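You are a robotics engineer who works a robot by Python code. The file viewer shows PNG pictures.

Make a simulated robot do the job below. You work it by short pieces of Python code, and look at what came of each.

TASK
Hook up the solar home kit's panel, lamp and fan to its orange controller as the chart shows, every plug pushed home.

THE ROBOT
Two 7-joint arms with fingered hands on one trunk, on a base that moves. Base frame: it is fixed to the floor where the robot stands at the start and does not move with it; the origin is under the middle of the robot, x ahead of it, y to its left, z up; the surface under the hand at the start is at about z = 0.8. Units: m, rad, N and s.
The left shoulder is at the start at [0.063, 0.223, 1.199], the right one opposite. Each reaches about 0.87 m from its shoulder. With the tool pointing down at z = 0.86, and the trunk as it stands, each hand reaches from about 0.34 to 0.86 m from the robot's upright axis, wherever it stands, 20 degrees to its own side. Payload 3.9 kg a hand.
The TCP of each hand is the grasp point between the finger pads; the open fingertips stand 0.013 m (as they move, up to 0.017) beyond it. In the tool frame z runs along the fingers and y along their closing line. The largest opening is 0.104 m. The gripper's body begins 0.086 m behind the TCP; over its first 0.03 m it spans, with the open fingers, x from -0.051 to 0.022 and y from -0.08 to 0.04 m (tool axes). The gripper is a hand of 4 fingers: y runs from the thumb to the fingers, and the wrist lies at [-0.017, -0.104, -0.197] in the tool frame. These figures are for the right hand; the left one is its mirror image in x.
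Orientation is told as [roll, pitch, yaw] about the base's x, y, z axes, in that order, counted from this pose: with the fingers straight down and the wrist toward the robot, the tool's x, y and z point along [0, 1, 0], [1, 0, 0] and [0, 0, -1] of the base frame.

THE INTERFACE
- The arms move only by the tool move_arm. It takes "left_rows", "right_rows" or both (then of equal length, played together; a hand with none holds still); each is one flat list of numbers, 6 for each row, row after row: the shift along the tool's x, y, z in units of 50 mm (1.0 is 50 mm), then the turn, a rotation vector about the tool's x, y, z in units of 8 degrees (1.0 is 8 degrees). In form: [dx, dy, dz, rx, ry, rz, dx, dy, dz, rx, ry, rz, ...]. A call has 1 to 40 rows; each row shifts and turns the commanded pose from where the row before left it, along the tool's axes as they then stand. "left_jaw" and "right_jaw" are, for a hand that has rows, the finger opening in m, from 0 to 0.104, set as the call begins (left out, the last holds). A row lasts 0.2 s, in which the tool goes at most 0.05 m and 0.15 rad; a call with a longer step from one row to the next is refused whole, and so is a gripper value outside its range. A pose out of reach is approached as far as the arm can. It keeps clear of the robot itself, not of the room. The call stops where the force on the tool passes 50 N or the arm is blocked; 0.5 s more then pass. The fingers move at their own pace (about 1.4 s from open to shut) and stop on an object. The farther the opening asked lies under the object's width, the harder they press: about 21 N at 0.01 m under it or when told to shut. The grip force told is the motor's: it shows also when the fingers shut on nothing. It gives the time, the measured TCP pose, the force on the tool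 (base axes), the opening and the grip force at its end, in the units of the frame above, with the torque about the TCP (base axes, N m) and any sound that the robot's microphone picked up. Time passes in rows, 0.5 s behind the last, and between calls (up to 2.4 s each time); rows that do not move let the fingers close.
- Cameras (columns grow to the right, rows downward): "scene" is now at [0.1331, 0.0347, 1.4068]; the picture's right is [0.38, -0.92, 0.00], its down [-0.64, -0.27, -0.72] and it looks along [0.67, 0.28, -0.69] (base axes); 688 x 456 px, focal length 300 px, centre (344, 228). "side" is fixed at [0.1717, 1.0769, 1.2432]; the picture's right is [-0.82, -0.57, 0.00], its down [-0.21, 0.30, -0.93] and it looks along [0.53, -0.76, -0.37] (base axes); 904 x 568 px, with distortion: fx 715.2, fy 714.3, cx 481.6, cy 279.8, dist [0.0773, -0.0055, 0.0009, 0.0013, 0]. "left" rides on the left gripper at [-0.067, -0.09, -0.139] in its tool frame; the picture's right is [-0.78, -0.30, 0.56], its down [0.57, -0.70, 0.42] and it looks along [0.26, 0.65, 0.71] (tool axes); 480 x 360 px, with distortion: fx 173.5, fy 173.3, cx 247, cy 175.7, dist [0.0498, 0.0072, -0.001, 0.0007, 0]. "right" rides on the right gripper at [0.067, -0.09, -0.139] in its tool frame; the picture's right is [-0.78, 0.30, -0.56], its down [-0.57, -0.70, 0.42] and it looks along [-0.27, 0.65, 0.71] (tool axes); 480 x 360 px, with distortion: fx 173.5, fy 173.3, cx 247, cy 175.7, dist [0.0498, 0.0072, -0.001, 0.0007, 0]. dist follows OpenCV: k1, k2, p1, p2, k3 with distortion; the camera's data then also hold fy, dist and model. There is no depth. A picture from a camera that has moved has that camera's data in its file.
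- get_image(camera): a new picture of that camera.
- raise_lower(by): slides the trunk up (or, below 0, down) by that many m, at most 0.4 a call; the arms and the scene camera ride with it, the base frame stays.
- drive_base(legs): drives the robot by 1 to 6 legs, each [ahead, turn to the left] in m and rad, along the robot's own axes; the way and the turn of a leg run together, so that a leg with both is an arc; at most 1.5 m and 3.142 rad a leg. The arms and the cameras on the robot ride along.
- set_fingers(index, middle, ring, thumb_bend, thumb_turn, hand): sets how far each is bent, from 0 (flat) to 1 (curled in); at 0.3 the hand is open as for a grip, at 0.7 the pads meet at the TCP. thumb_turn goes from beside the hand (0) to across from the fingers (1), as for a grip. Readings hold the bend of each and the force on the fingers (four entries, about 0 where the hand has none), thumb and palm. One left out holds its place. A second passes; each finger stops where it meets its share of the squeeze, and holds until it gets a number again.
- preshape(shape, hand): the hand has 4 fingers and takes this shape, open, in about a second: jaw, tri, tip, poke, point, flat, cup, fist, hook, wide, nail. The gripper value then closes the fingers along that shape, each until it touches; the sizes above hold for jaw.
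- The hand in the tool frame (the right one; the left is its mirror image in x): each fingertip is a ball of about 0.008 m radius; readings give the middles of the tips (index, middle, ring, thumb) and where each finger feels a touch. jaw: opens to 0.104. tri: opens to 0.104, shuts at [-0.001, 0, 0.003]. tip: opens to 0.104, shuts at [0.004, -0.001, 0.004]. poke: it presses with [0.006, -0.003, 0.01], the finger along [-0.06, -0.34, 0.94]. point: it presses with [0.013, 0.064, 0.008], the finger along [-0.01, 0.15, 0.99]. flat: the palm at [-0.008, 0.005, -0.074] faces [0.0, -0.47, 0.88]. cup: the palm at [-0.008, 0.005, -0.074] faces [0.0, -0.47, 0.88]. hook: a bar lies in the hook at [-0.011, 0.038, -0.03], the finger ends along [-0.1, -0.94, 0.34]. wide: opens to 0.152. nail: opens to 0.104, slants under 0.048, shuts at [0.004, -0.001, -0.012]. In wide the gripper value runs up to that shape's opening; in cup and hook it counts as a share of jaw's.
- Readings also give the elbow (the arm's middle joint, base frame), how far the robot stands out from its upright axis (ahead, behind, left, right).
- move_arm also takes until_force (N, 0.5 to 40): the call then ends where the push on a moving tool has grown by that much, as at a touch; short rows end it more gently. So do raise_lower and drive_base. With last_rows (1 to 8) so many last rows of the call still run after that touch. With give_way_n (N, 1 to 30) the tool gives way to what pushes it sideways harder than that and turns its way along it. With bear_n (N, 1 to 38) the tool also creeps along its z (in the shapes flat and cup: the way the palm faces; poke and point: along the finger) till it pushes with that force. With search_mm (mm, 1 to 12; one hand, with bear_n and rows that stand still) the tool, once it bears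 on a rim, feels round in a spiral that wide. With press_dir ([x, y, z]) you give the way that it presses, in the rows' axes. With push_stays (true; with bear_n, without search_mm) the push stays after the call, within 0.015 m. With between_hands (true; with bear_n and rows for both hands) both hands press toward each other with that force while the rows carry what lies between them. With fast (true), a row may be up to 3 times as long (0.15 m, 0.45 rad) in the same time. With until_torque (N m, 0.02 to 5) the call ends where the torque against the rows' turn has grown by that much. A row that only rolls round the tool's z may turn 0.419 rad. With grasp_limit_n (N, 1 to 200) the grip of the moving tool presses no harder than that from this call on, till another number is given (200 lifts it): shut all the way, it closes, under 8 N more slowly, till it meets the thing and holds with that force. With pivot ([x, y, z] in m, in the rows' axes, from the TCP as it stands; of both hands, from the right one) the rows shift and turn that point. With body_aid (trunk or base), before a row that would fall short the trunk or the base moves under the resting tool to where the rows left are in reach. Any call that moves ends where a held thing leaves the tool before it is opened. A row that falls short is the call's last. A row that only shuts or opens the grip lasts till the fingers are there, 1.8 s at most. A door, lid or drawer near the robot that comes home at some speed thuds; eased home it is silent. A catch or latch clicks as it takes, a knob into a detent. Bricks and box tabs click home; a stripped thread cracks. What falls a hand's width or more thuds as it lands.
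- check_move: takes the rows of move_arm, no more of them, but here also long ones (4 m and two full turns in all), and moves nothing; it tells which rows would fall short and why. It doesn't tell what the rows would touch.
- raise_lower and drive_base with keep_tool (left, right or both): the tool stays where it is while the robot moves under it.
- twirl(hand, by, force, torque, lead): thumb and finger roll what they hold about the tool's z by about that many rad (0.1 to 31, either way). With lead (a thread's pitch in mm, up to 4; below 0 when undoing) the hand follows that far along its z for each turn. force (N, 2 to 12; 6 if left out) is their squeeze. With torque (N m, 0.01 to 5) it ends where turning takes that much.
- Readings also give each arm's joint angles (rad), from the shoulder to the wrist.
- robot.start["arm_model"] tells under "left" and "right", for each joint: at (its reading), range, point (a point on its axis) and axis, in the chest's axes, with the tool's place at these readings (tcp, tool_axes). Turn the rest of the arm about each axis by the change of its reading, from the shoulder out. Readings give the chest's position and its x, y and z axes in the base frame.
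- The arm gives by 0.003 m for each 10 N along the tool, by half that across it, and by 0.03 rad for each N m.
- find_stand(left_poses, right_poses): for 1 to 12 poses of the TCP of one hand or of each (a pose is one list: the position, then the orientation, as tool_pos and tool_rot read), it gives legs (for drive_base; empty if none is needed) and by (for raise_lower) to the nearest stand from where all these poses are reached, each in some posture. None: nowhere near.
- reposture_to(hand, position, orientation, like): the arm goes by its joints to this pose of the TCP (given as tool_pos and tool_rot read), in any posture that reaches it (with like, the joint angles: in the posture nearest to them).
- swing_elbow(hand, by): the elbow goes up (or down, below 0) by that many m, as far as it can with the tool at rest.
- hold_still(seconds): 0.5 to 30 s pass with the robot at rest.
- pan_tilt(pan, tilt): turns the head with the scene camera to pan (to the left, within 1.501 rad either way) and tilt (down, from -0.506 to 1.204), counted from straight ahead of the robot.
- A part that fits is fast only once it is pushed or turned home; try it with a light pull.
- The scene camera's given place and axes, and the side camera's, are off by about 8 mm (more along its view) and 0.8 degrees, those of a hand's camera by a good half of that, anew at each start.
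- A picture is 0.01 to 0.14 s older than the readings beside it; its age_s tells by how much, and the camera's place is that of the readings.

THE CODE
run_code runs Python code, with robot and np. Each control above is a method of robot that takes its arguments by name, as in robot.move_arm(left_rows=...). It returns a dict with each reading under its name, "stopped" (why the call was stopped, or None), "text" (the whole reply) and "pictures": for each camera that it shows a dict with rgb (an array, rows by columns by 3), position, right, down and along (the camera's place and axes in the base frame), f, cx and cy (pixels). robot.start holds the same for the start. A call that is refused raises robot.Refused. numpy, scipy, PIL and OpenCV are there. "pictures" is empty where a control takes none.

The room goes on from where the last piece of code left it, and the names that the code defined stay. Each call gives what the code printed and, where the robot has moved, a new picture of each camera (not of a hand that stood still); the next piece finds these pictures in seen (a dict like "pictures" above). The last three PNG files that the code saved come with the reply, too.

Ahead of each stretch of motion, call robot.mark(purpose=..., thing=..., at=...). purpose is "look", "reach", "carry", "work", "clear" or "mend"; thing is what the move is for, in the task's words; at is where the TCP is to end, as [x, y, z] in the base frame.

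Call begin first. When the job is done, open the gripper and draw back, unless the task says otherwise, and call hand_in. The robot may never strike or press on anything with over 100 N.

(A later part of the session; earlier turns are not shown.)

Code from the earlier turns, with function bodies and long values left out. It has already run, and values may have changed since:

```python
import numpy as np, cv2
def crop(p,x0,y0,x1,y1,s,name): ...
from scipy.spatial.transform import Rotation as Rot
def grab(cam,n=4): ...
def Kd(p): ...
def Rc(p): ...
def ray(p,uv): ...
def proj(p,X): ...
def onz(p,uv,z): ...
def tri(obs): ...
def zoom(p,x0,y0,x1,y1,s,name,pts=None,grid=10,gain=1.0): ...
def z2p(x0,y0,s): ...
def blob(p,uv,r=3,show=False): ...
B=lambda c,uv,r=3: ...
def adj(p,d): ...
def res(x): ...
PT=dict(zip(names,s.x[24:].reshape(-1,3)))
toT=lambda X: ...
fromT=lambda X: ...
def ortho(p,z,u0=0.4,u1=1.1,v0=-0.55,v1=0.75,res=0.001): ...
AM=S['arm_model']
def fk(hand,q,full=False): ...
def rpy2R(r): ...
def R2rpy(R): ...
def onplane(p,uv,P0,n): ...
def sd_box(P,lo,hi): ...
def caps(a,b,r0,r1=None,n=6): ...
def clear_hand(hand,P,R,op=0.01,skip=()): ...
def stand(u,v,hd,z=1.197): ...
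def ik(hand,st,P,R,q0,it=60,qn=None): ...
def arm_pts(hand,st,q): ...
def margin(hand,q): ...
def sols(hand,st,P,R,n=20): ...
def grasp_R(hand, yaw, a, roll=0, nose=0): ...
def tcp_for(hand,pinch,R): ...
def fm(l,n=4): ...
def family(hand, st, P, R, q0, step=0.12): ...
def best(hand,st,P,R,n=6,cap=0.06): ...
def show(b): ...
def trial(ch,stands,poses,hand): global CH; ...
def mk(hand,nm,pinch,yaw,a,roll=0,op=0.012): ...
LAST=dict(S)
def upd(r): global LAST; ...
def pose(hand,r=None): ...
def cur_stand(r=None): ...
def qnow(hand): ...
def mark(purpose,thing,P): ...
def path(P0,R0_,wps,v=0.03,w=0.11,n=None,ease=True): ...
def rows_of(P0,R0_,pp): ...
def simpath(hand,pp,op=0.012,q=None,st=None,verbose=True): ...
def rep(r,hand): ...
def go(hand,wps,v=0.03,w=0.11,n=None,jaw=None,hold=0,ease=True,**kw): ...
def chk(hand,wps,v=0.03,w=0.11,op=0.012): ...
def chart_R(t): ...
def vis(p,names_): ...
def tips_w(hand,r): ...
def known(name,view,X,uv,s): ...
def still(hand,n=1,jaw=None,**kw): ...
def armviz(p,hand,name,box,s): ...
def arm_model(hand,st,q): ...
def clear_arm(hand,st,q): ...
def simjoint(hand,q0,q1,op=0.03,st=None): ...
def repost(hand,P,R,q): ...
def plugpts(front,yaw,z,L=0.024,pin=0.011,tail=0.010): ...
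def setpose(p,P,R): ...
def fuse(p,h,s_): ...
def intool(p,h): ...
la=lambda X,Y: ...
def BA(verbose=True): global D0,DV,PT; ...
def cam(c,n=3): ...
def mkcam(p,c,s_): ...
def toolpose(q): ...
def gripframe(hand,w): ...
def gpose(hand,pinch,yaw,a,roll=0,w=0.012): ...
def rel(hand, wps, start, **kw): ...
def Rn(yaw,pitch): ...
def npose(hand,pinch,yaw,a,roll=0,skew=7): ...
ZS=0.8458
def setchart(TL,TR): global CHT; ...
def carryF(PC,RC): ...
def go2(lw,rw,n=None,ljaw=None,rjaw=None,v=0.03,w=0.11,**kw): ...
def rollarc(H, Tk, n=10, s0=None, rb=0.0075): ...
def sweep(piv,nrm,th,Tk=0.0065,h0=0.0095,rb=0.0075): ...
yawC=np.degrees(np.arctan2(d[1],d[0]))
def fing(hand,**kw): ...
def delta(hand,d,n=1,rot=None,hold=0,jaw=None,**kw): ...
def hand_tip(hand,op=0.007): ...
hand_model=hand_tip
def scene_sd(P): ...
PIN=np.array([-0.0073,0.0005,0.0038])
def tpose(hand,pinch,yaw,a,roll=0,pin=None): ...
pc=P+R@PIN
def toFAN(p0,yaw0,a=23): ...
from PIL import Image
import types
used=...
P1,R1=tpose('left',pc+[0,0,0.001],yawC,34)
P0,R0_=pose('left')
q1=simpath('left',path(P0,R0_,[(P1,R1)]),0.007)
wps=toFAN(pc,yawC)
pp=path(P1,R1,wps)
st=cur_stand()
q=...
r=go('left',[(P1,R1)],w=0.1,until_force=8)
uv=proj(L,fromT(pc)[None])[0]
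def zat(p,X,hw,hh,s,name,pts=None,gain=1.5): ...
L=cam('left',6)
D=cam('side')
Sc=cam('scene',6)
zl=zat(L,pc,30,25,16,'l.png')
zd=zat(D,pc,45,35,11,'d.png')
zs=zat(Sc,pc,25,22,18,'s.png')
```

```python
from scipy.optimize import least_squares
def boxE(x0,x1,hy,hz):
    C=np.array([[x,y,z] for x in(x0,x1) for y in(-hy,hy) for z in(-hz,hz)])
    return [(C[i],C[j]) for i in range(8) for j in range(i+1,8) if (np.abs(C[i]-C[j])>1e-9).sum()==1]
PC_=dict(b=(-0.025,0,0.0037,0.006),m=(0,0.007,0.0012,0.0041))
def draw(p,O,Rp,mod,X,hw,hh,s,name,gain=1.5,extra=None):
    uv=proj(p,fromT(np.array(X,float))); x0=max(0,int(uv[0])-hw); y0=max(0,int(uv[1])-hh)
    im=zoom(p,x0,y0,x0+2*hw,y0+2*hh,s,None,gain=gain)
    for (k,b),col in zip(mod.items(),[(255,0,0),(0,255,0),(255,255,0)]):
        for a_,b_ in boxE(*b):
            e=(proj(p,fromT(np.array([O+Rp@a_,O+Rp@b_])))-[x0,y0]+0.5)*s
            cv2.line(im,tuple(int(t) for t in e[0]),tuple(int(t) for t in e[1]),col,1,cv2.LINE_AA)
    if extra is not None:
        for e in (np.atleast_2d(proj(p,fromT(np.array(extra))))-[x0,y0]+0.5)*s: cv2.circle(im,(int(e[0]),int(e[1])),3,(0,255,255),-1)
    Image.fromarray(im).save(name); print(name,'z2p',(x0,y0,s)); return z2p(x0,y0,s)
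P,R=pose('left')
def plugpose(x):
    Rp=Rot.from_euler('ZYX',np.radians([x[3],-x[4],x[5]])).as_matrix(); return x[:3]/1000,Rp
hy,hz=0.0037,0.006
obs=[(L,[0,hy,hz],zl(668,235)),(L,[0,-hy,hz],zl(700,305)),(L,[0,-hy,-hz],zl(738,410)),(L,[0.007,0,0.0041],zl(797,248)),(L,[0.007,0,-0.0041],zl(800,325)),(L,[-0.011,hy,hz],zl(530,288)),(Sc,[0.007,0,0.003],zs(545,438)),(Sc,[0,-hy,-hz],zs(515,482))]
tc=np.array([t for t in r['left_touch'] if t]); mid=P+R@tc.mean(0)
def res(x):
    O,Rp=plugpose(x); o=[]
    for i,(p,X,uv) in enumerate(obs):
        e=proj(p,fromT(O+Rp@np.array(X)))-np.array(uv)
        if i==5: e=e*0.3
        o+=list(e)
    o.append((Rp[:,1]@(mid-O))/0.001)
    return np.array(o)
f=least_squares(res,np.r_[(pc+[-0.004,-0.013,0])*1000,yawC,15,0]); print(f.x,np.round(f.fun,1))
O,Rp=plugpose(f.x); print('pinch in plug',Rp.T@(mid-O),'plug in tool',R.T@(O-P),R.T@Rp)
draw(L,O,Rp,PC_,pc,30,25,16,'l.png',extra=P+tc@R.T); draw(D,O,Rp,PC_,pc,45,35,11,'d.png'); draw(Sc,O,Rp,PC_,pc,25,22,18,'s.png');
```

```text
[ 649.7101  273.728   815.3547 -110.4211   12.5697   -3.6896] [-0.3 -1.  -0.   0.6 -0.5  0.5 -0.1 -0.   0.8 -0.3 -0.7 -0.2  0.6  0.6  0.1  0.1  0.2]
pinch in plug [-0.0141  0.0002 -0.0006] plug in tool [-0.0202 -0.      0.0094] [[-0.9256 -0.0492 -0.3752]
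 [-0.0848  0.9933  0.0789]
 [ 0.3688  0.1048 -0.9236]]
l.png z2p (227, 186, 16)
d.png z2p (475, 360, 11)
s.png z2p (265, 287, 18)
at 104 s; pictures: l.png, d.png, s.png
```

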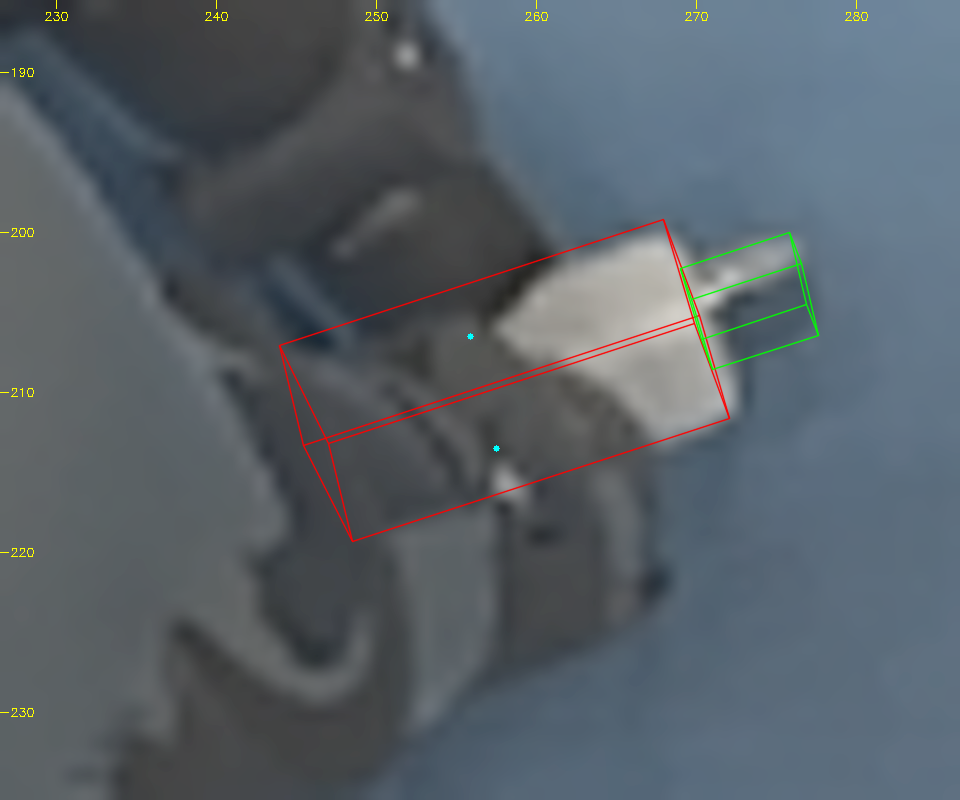

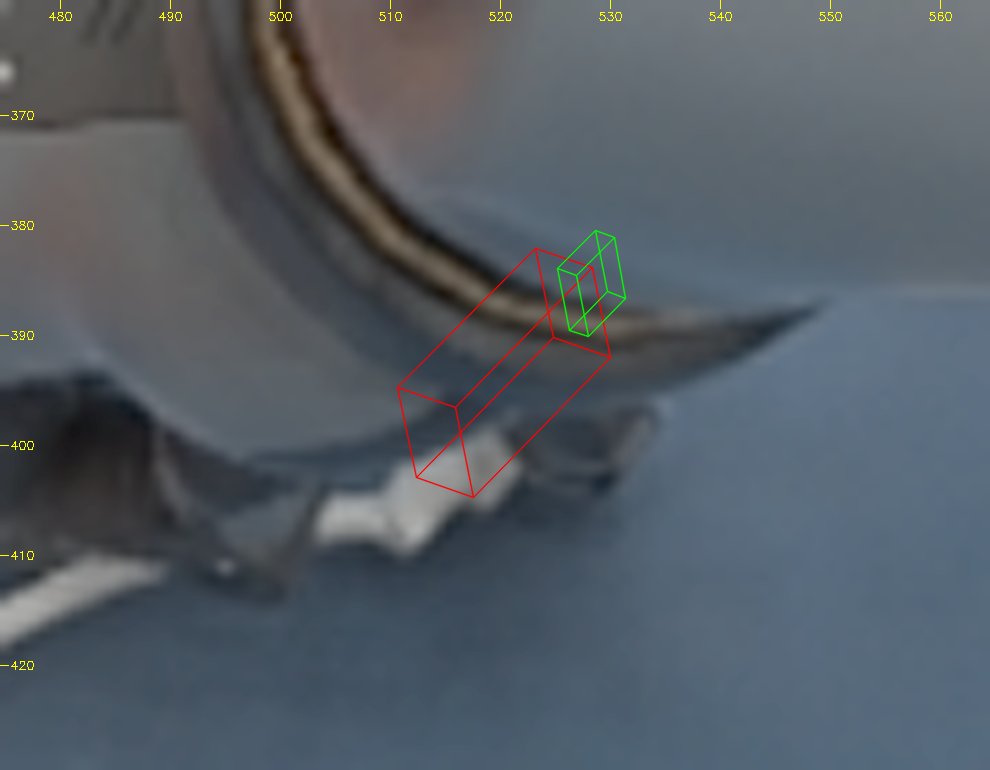

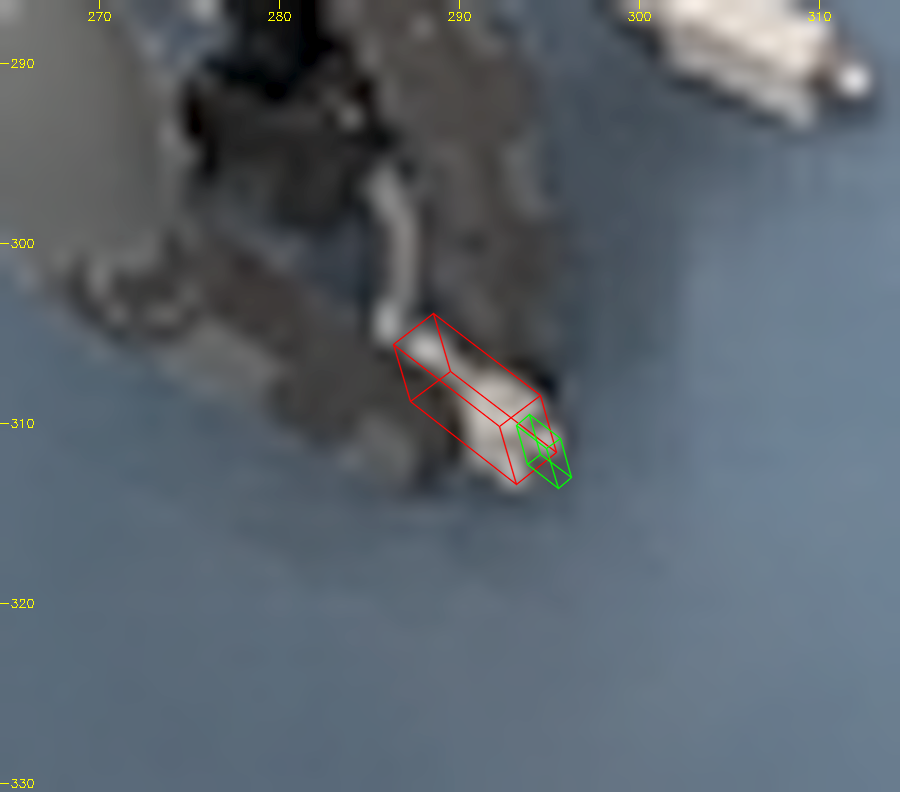

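```python
def fitplug(obs,x0,mid=None,pri=None,free_off=True):
    def res(x):
        O,Rp=plugpose(x); o=[]
        for ob in obs:
            p,X,uv=ob[:3]; w=ob[3] if len(ob)>3 else 1
            X=np.array(X,float)
            if X.ndim==1: o+=list(w*(proj(p,fromT(O+Rp@X))-np.array(uv)))
            else:
                e=proj(p,fromT(O+X@Rp.T)); d=e[1]-e[0]; d/=np.linalg.norm(d); o.append(w*(d[0]*(uv[1]-e[0,1])-d[1]*(uv[0]-e[0,0])))
        if mid is not None: o.append((Rp[:,1]@(mid-O))/0.0015)
        if pri is not None: o+=list(pri(x))
        return np.array(o)
    f=least_squares(res,x0); C=np.linalg.inv(f.jac.T@f.jac)*0.5**2
    print(np.round(f.x,1),'sd',np.round(np.sqrt(np.diag(C)),1),'res',np.round(f.fun,1)); return f.x
hy,hz=0.003,0.0057
PC_=dict(b=(-0.025,0,hy,hz),m=(0,0.007,0.0012,0.0041),t=(-0.035,-0.025,0.002,0.002))
obs=[(L,[0,hy,hz],zl(668,235)),(L,[0,-hy,hz],zl(700,305)),(L,[0,-hy,-hz],zl(738,410)),(L,[0.007,0,0.0041],zl(797,248)),(L,[0,0,0.0041],zl(700,292)),
 (L,[[0,hy,hz],[-0.02,hy,hz]],zl(545,275)),(L,[[0,-hy,hz],[-0.02,-hy,hz]],zl(590,345)),(L,[[0,-hy,-hz],[-0.02,-hy,-hz]],zl(665,440)),
 (Sc,[0.007,0,0.003],zs(545,438),0.7),(Sc,[0,-hy,-hz],zs(515,482),0.7),(D,[-0.025,-hy,-hz],zd(492,508),0.7),(D,[-0.035,0,0],zd(400,510),0.7),(D,[[0,0,0],[-0.03,0,0]],zd(460,462),0.7)]
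x=fitplug(obs,f.x,mid)
O,Rp=plugpose(x); print('pinch in plug',Rp.T@(mid-O),'plug in tool',R.T@(O-P),R.T@Rp)
draw(L,O,Rp,PC_,pc,30,25,16,'l.png',extra=P+tc@R.T); draw(D,O,Rp,PC_,pc,45,35,11,'d.png'); draw(Sc,O,Rp,PC_,pc,25,22,18,'s.png');
```

```text
[ 649.4  273.2  814.8 -107.6   14.6   -9. ] sd [0.5 0.4 1.  1.9 2.6 2.8] res [ 0.1 -0.1  0.   0.   0.2  0.2  0.  -0.3 -0.6 -0.4  0.5  0.3  0.2  0.6  0.5  0.2  0.2 -0.3 -0.3 -0.1  0.4 -0.8  0.6]
pinch in plug [-0.0145  0.0009  0.0007] plug in tool [-0.0203 -0.0002  0.0101] [[-0.9408  0.0202 -0.3384]
 [-0.0372  0.986   0.1624]
 [ 0.337   0.1654 -0.9269]]
l.png z2p (227, 186, 16)
d.png z2p (475, 360, 11)
s.png z2p (265, 287, 18)
at 104 s; pictures: l.png, d.png, s.png
```

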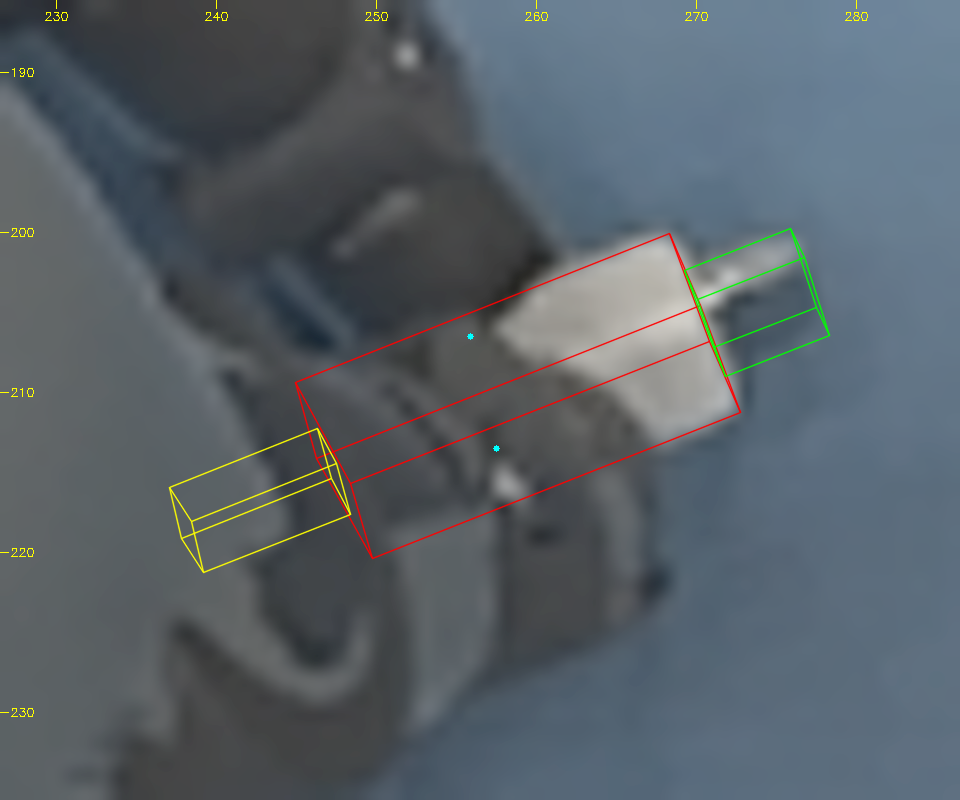

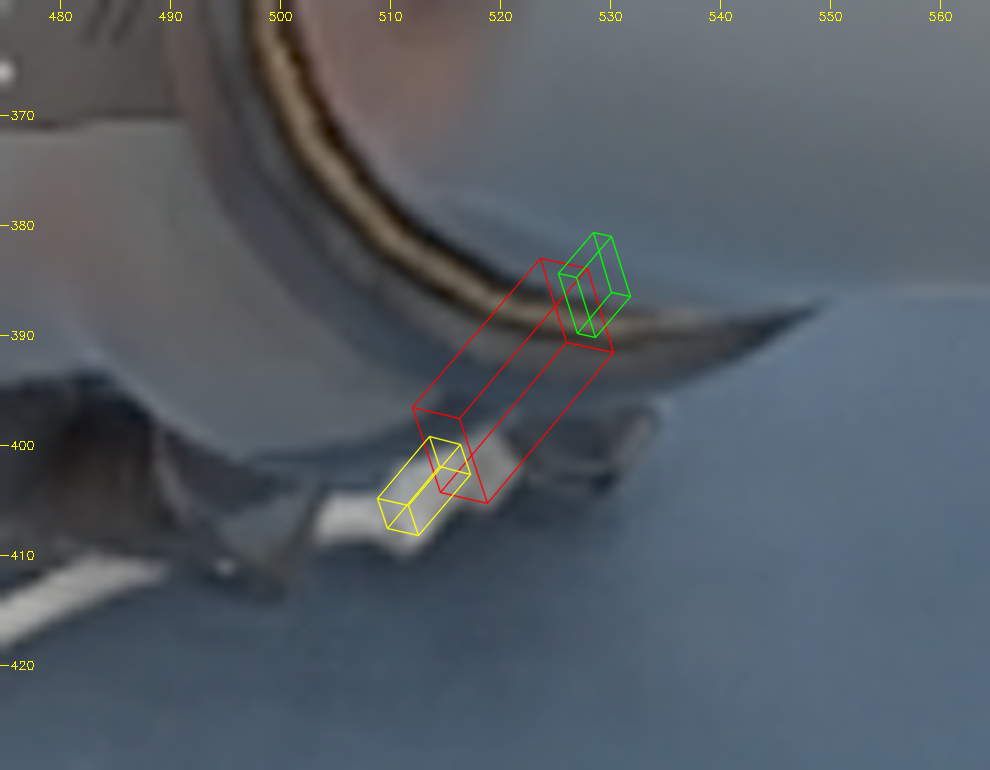

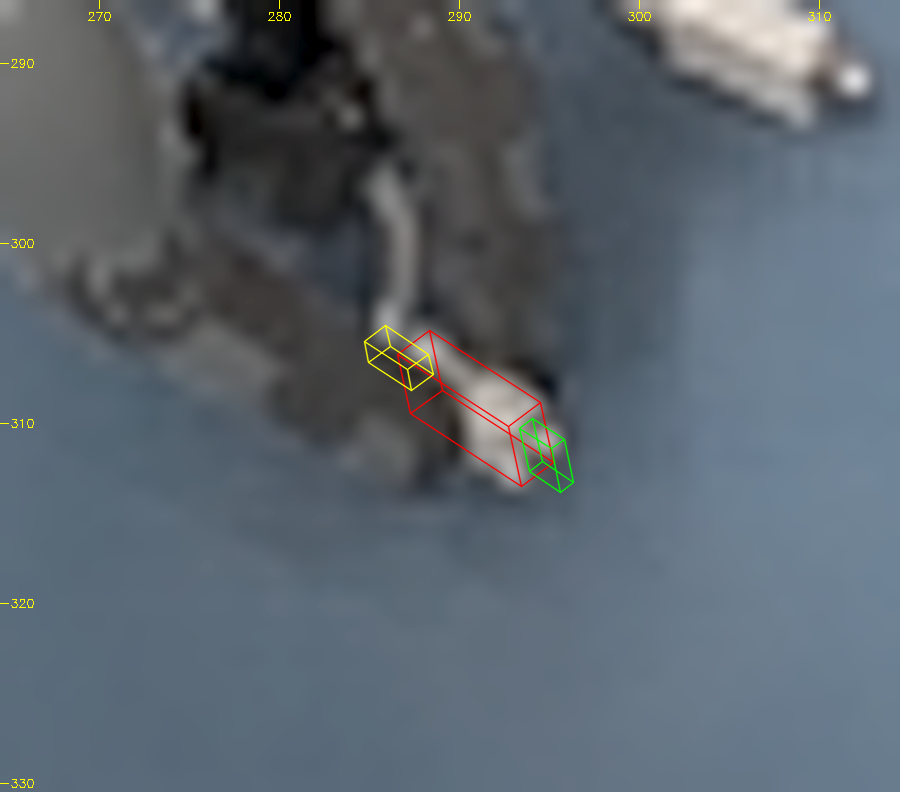

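```python
GC=(R.T@(O-P),R.T@Rp)
r=fing('left',index=0.745,thumb_bend=0.745)
L2=cam('left',6); P,R=pose('left'); tc=np.array([t for t in r['left_touch'] if t])
draw(L2,P+R@GC[0],R@GC[1],PC_,pc,30,25,16,'l.png',extra=P+tc@R.T);
```

```text
tips [-0.0083, 0.0116, 0.0046] [-0.0074, -0.0045, 0.0007] bend [0.65, 0.93, 0.95, 0.73, 0.97] open 0.0024 ff [3.4, 0.0, 0.0, 0.1, 3.5, 0.0] touch [[-0.0082, 0.0085, 0.0037], None, None, [-0.0085, 0.0012, 0.0035]] grip 3.5 None
l.png z2p (226, 186, 16)
at 105 s; pictures: scene, side, l.png
```

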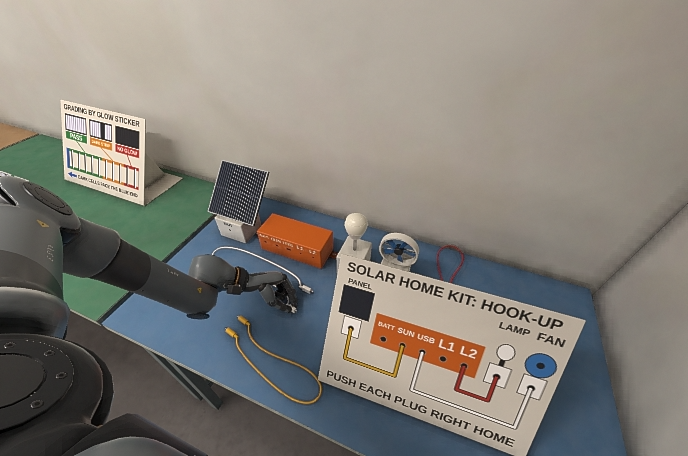

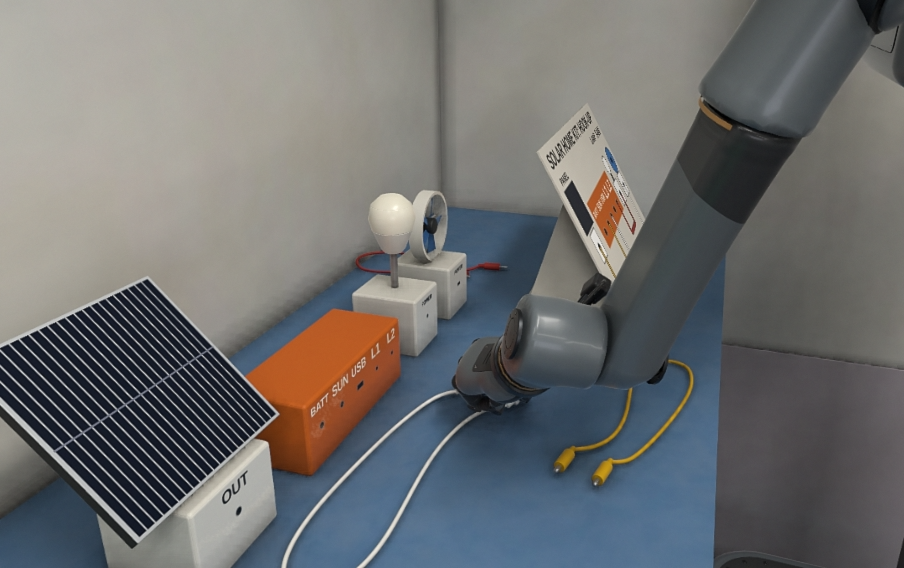

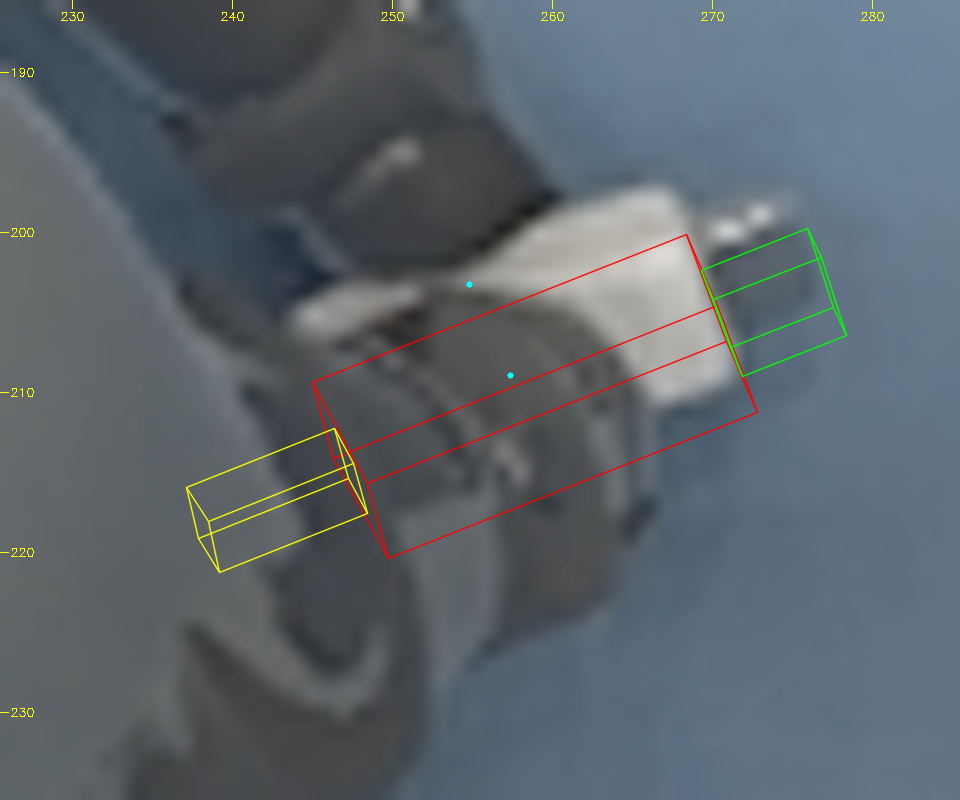

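```python
r=still('left',1,grasp_limit_n=200)
print(r['left_shape'],r['left_bend'],r['left_fingertips'])
r=fing('left',index=0.80)
print(r['text'])
L2=cam('left',6); P,R=pose('left'); tc=np.array([t for t in r['left_touch'] if t])
draw(L2,P+R@GC[0],R@GC[1],PC_,pc,30,25,16,'l.png',extra=P+tc@R.T);
```

```text
t 105.7 stopped None left P [0.6555 0.2947 0.8114] F [ 0.4  0.6 -0.6] M [-0.02  0.02  0.02] open 0.0017 grip 3.6 q [0.922, 1.3, -2.054, 1.518, 0.82, 0.522, 1.18] elbow [0.407 0.448 1.267] ff [2.9, 0.0, 0.0, 0.0, 3.0, 0.0]
   ['left_mean force: [-0.41, -0.02, -0.34]', 'left_touch: [[-0.008, 0.0117, 0.0036], -, -, [-0.0082, 0.0038, 0.0025]]', 'right_mean force: [0.08, -0.07, 0.02]', "left joints allow a turn about the tool's z of: [1.047, -0.349]"]
fingers [0.63, 0.93, 0.95, 0.74, 0.97] [[-0.0078, 0.0144, 0.006], [0.0115, -0.0036, -0.0456], [0.0297, -0.0062, -0.0543], [-0.0091, -0.0016, 0.0003]]
tips [-0.0078, 0.0136, 0.0046] [-0.0081, -0.0008, -0.0008] bend [0.65, 0.93, 0.95, 0.74, 0.98] open 0.0005 ff [5.8, 0.1, 0.0, 0.0, 5.9, 0.1] touch [[-0.0074, 0.0117, 0.0045], None, None, [-0.0087, 0.004, 0.0014]] grip 6.2 None
time_s: 106.8
left_tool_pos: [0.5428, 0.4711, 0.8113]
left_tool_rot: [-0.597, 0.004, 0.022]
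left_contact_force: [0.7, 0.0, -0.5]
left_mean force: [0.13, 0.27, 0.18]
left_moment: [0.0, 0.03, 0.0]
left_opening: 0.0005
left_gripper_force: 6.2
left_shape: fingers
left_bend: [0.65, 0.93, 0.95, 0.74, 0.98]
left_finger forces: [5.8, 0.1, 0.0, 0.0, 5.9, 0.1]
left_fingertips: [[-0.0078, 0.0136, 0.0046], [0.0115, -0.0036, -0.0456], [0.0297, -0.0062, -0.0543], [-0.0081, -0.0008, -0.0008]]
left_touch: [[-0.0074, 0.0117, 0.0045], -, -, [-0.0087, 0.004, 0.0014]]
left_joint angles: [0.922, 1.299, -2.054, 1.518, 0.82, 0.522, 1.18]
left_elbow: [0.2608, 0.5461, 1.2673]
right_tool_pos: [0.8199, 0.1646, 1.6205]
right_tool_rot: [0.004, -0.788, 0.178]
right_contact_force: [0.4, 0.7, 0.2]
right_mean force: [0.09, 0.25, -0.01]
right_moment: [0.03, -0.01, 0.02]
right_opening: 0.0
right_gripper_force: 5.0
right_shape: nail
right_bend: [0.77, 0.99, 1.0, 0.54, 1.0]
right_finger forces: [0.0, 0.1, 0.0, 0.1, 0.0, 0.1]
right_fingertips: [[0.0066, 0.0031, -0.0119], [-0.0107, -0.0033, -0.0559], [-0.0298, -0.0044, -0.0636], [0.0002, -0.0086, -0.0139]]
right_joint angles: [2.564, 0.944, -1.77, 1.241, -1.822, 1.091, -2.117]
right_elbow: [0.485, -0.189, 1.5778]
trunk travel left (down, up): [-0.759, 0.181]
robot x, y, heading: [0.1856, 0.0294, 0.292]
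stands out: [0.661, 0.242, 0.545, 0.373]
chest position: [0.1869, 0.028, 1.3045]
chest axes: [[0.9573, 0.289, -0.0002], [-0.289, 0.9573, -0.0001], [0.0001, 0.0002, 1.0]]
head pan, tilt: [0.394, 0.764]
l.png z2p (226, 186, 16)
at 107 s; pictures: scene, side, l.png
```

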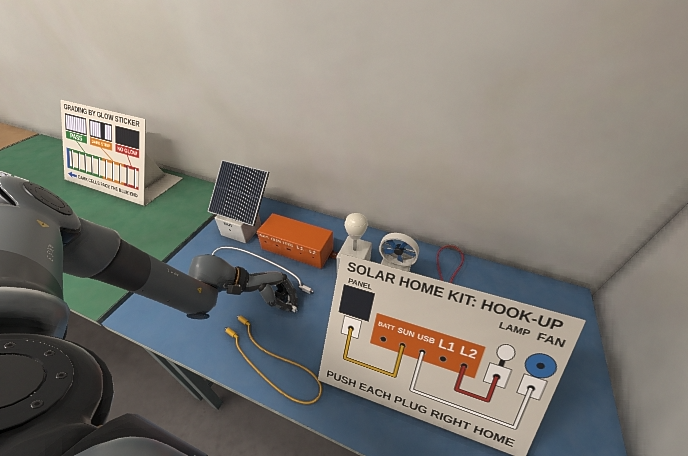

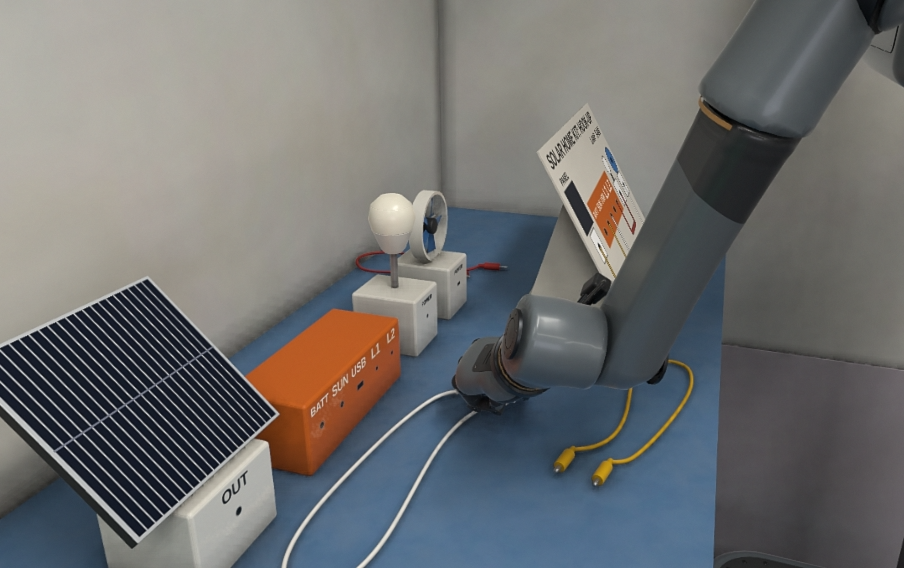

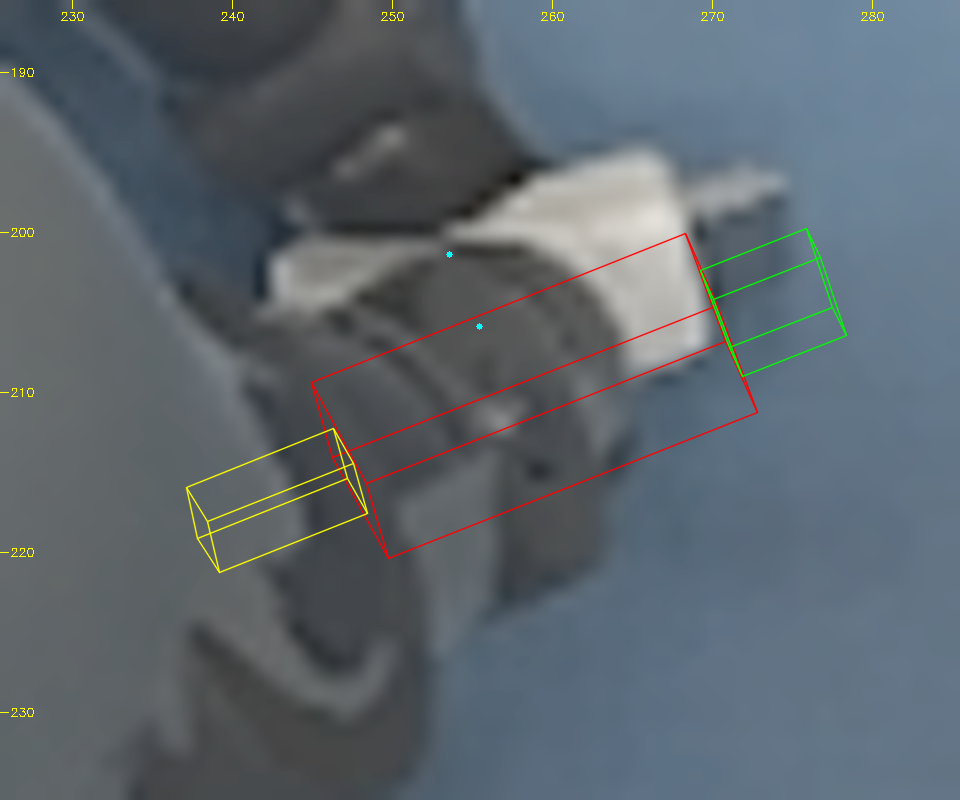

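```python
L=L2; Sc=cam('scene',6); D=cam('side',4)
zl=zat(L,pc+[0.006,0,0],25,20,20,'l.png'); zs=zat(Sc,pc,25,22,18,'s.png'); zd=zat(D,pc,45,35,11,'d.png')
```

```text
l.png z2p (228, 187, 20)
s.png z2p (265, 287, 18)
d.png z2p (475, 360, 11)
at 107 s; pictures: l.png, s.png, d.png
```

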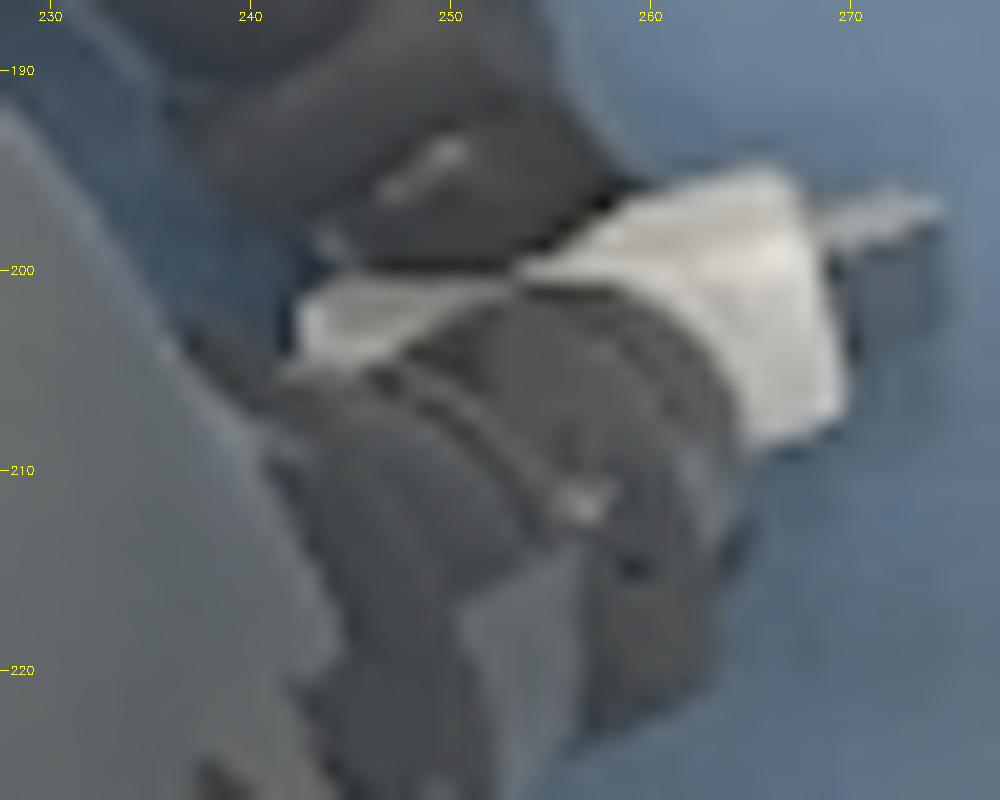

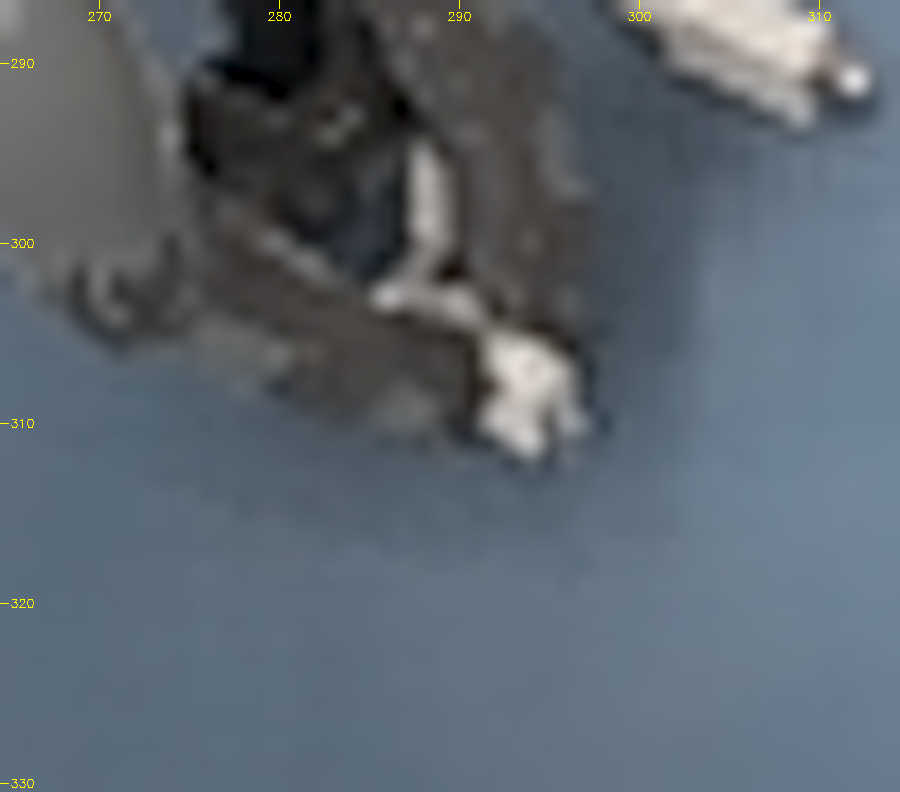

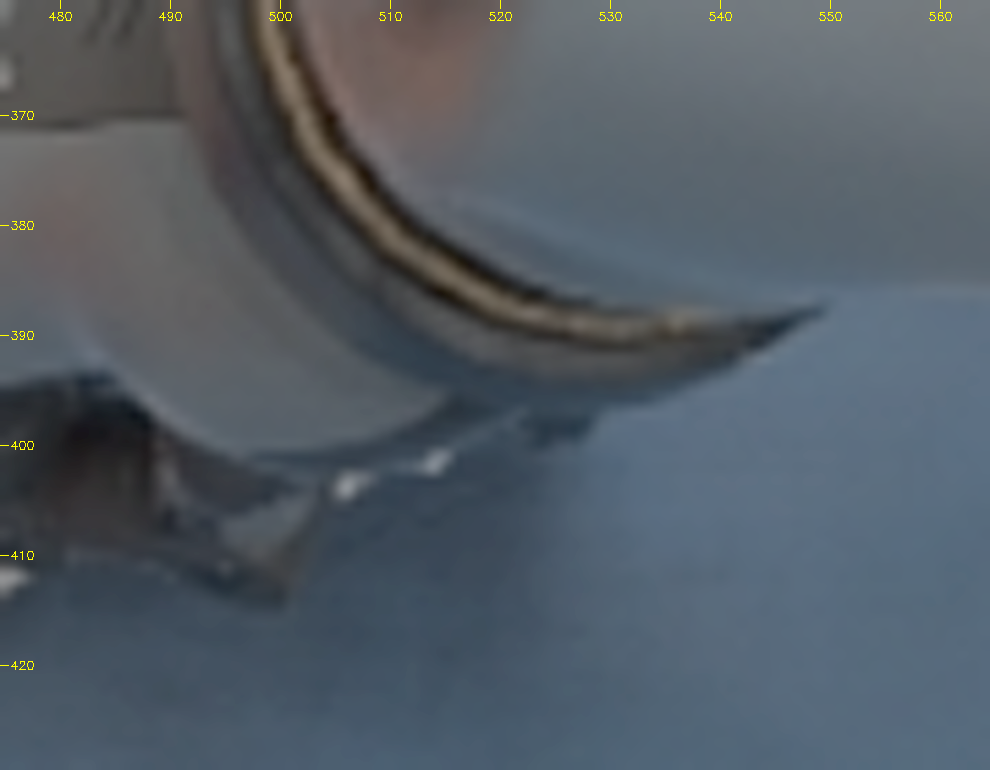

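```python
P,R=pose('left'); tc=np.array([t for t in r['left_touch'] if t]); mid=P+R@tc.mean(0)
nrm=np.array(r['left_fingertips'][0])-np.array(r['left_fingertips'][3]); nrm/=np.linalg.norm(nrm)
obs=[(L,[0,hy,hz],zl(780,168)),(L,[0,-hy,hz],zl(812,245)),(L,[0,-hy,-hz],zl(848,415)),(L,[0.007,0,0.0041],zl(940,203)),(L,[0,0,0.0041],zl(812,230)),
 (L,[[0,hy,hz],[-0.02,hy,hz]],zl(650,192)),(L,[[0,-hy,hz],[-0.02,-hy,hz]],zl(690,275)),(L,[[0,-hy,-hz],[-0.02,-hy,-hz]],zl(755,448)),(L,[-0.025,hy,hz],zl(297,292),0.7),(L,[-0.025,-hy,hz],zl(305,365),0.5),
 (Sc,[0.007,0,0.003],zs(578,420),0.7),(Sc,[0,-hy,-hz],zs(530,455),0.7),(Sc,[-0.035,0,0],zs(385,295),0.5),(D,[-0.025,-hy,-hz],zd(435,470),0.5),(D,[-0.035,0,-0.002],zd(348,492),0.5)]
x=fitplug(obs,x,mid,pri=lambda x:(np.cross(plugpose(x)[1][:,1],R@nrm))/np.radians(10))
O,Rp=plugpose(x); GC=(R.T@(O-P),R.T@Rp); print('pinch in plug',Rp.T@(mid-O),'plug in tool',*GC)
draw(L,O,Rp,PC_,pc+[0.006,0,0],25,20,20,'l.png',extra=P+tc@R.T); draw(D,O,Rp,PC_,pc,45,35,11,'d.png'); draw(Sc,O,Rp,PC_,pc,25,22,18,'s.png')
def hpose(G,O,yaw=0,pitch=0,roll=0):
    Rp=Rot.from_euler('ZYX',np.radians([yaw,-pitch,roll])).as_matrix(); R=Rp@G[1].T
    return np.array(O,float)-R@G[0],R
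FAN=toT(PT['FAN']); print(FAN)
for dx in(-0.02,0):
    Pq,Rq=hpose(GC,FAN+[dx,0,0],0,0,-90); print(Pq,Rq,fm(clear_hand('left',Pq,Rq,0.007),6)); print(show(best('left',cur_stand(),Pq,Rq)))
```

```text
[ 654.5  272.   815.2 -112.5    9.6  -19.3] sd [0.5 0.4 0.9 1.8 2.5 2.8] res [ 0.2  0.2 -0.2 -0.1  0.1  0.  -0.1 -0.4 -0.5  0.1  0.8 -0.1 -0.3  0.4  0.3  0.3  0.2  0.3  0.3  0.2  0.1  0.7 -0.1 -0.4 -0.3 -0.6 -0.4  0.6 -0.1 -0.1 -0.1]
pinch in plug [-0.0142  0.0009  0.0009] plug in tool [-0.0205  0.005   0.0092] [[-0.9028  0.0404 -0.4281]
 [-0.1214  0.9311  0.344 ]
 [ 0.4126  0.3626 -0.8357]]
l.png z2p (228, 187, 20)
d.png z2p (475, 360, 11)
s.png z2p (265, 287, 18)
[0.8087 0.0662 0.8458]
[0.767  0.0634 0.853 ] [[-0.9028 -0.1214  0.4126]
 [-0.4281  0.344  -0.8357]
 [-0.0404 -0.9311 -0.3626]] wrist/chart 3 curl/chart 13 thumb/fan 24 index/fan 27 index/table 28 curl/foot 29
q [ 1.33  0.87 -2.21  1.59  0.39  0.02 -2.15] clr 3 hous/chart mar 0.35 elbow [0.52 0.35 1.28]
[0.787  0.0634 0.853 ] [[-0.9028 -0.1214  0.4126]
 [-0.4281  0.344  -0.8357]
 [-0.0404 -0.9311 -0.3626]] thumb/fan 4 index/fan 7 cam/lamp 10 wrist/chart 16 index/table 28 curl/chart 30
q [ 1.29  0.84 -2.17  1.4  -0.13  0.16 -1.64] clr 12 hous/chart mar 0.40 elbow [0.52 0.34 1.27]
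at 107 s; pictures: l.png, d.png, s.png
```

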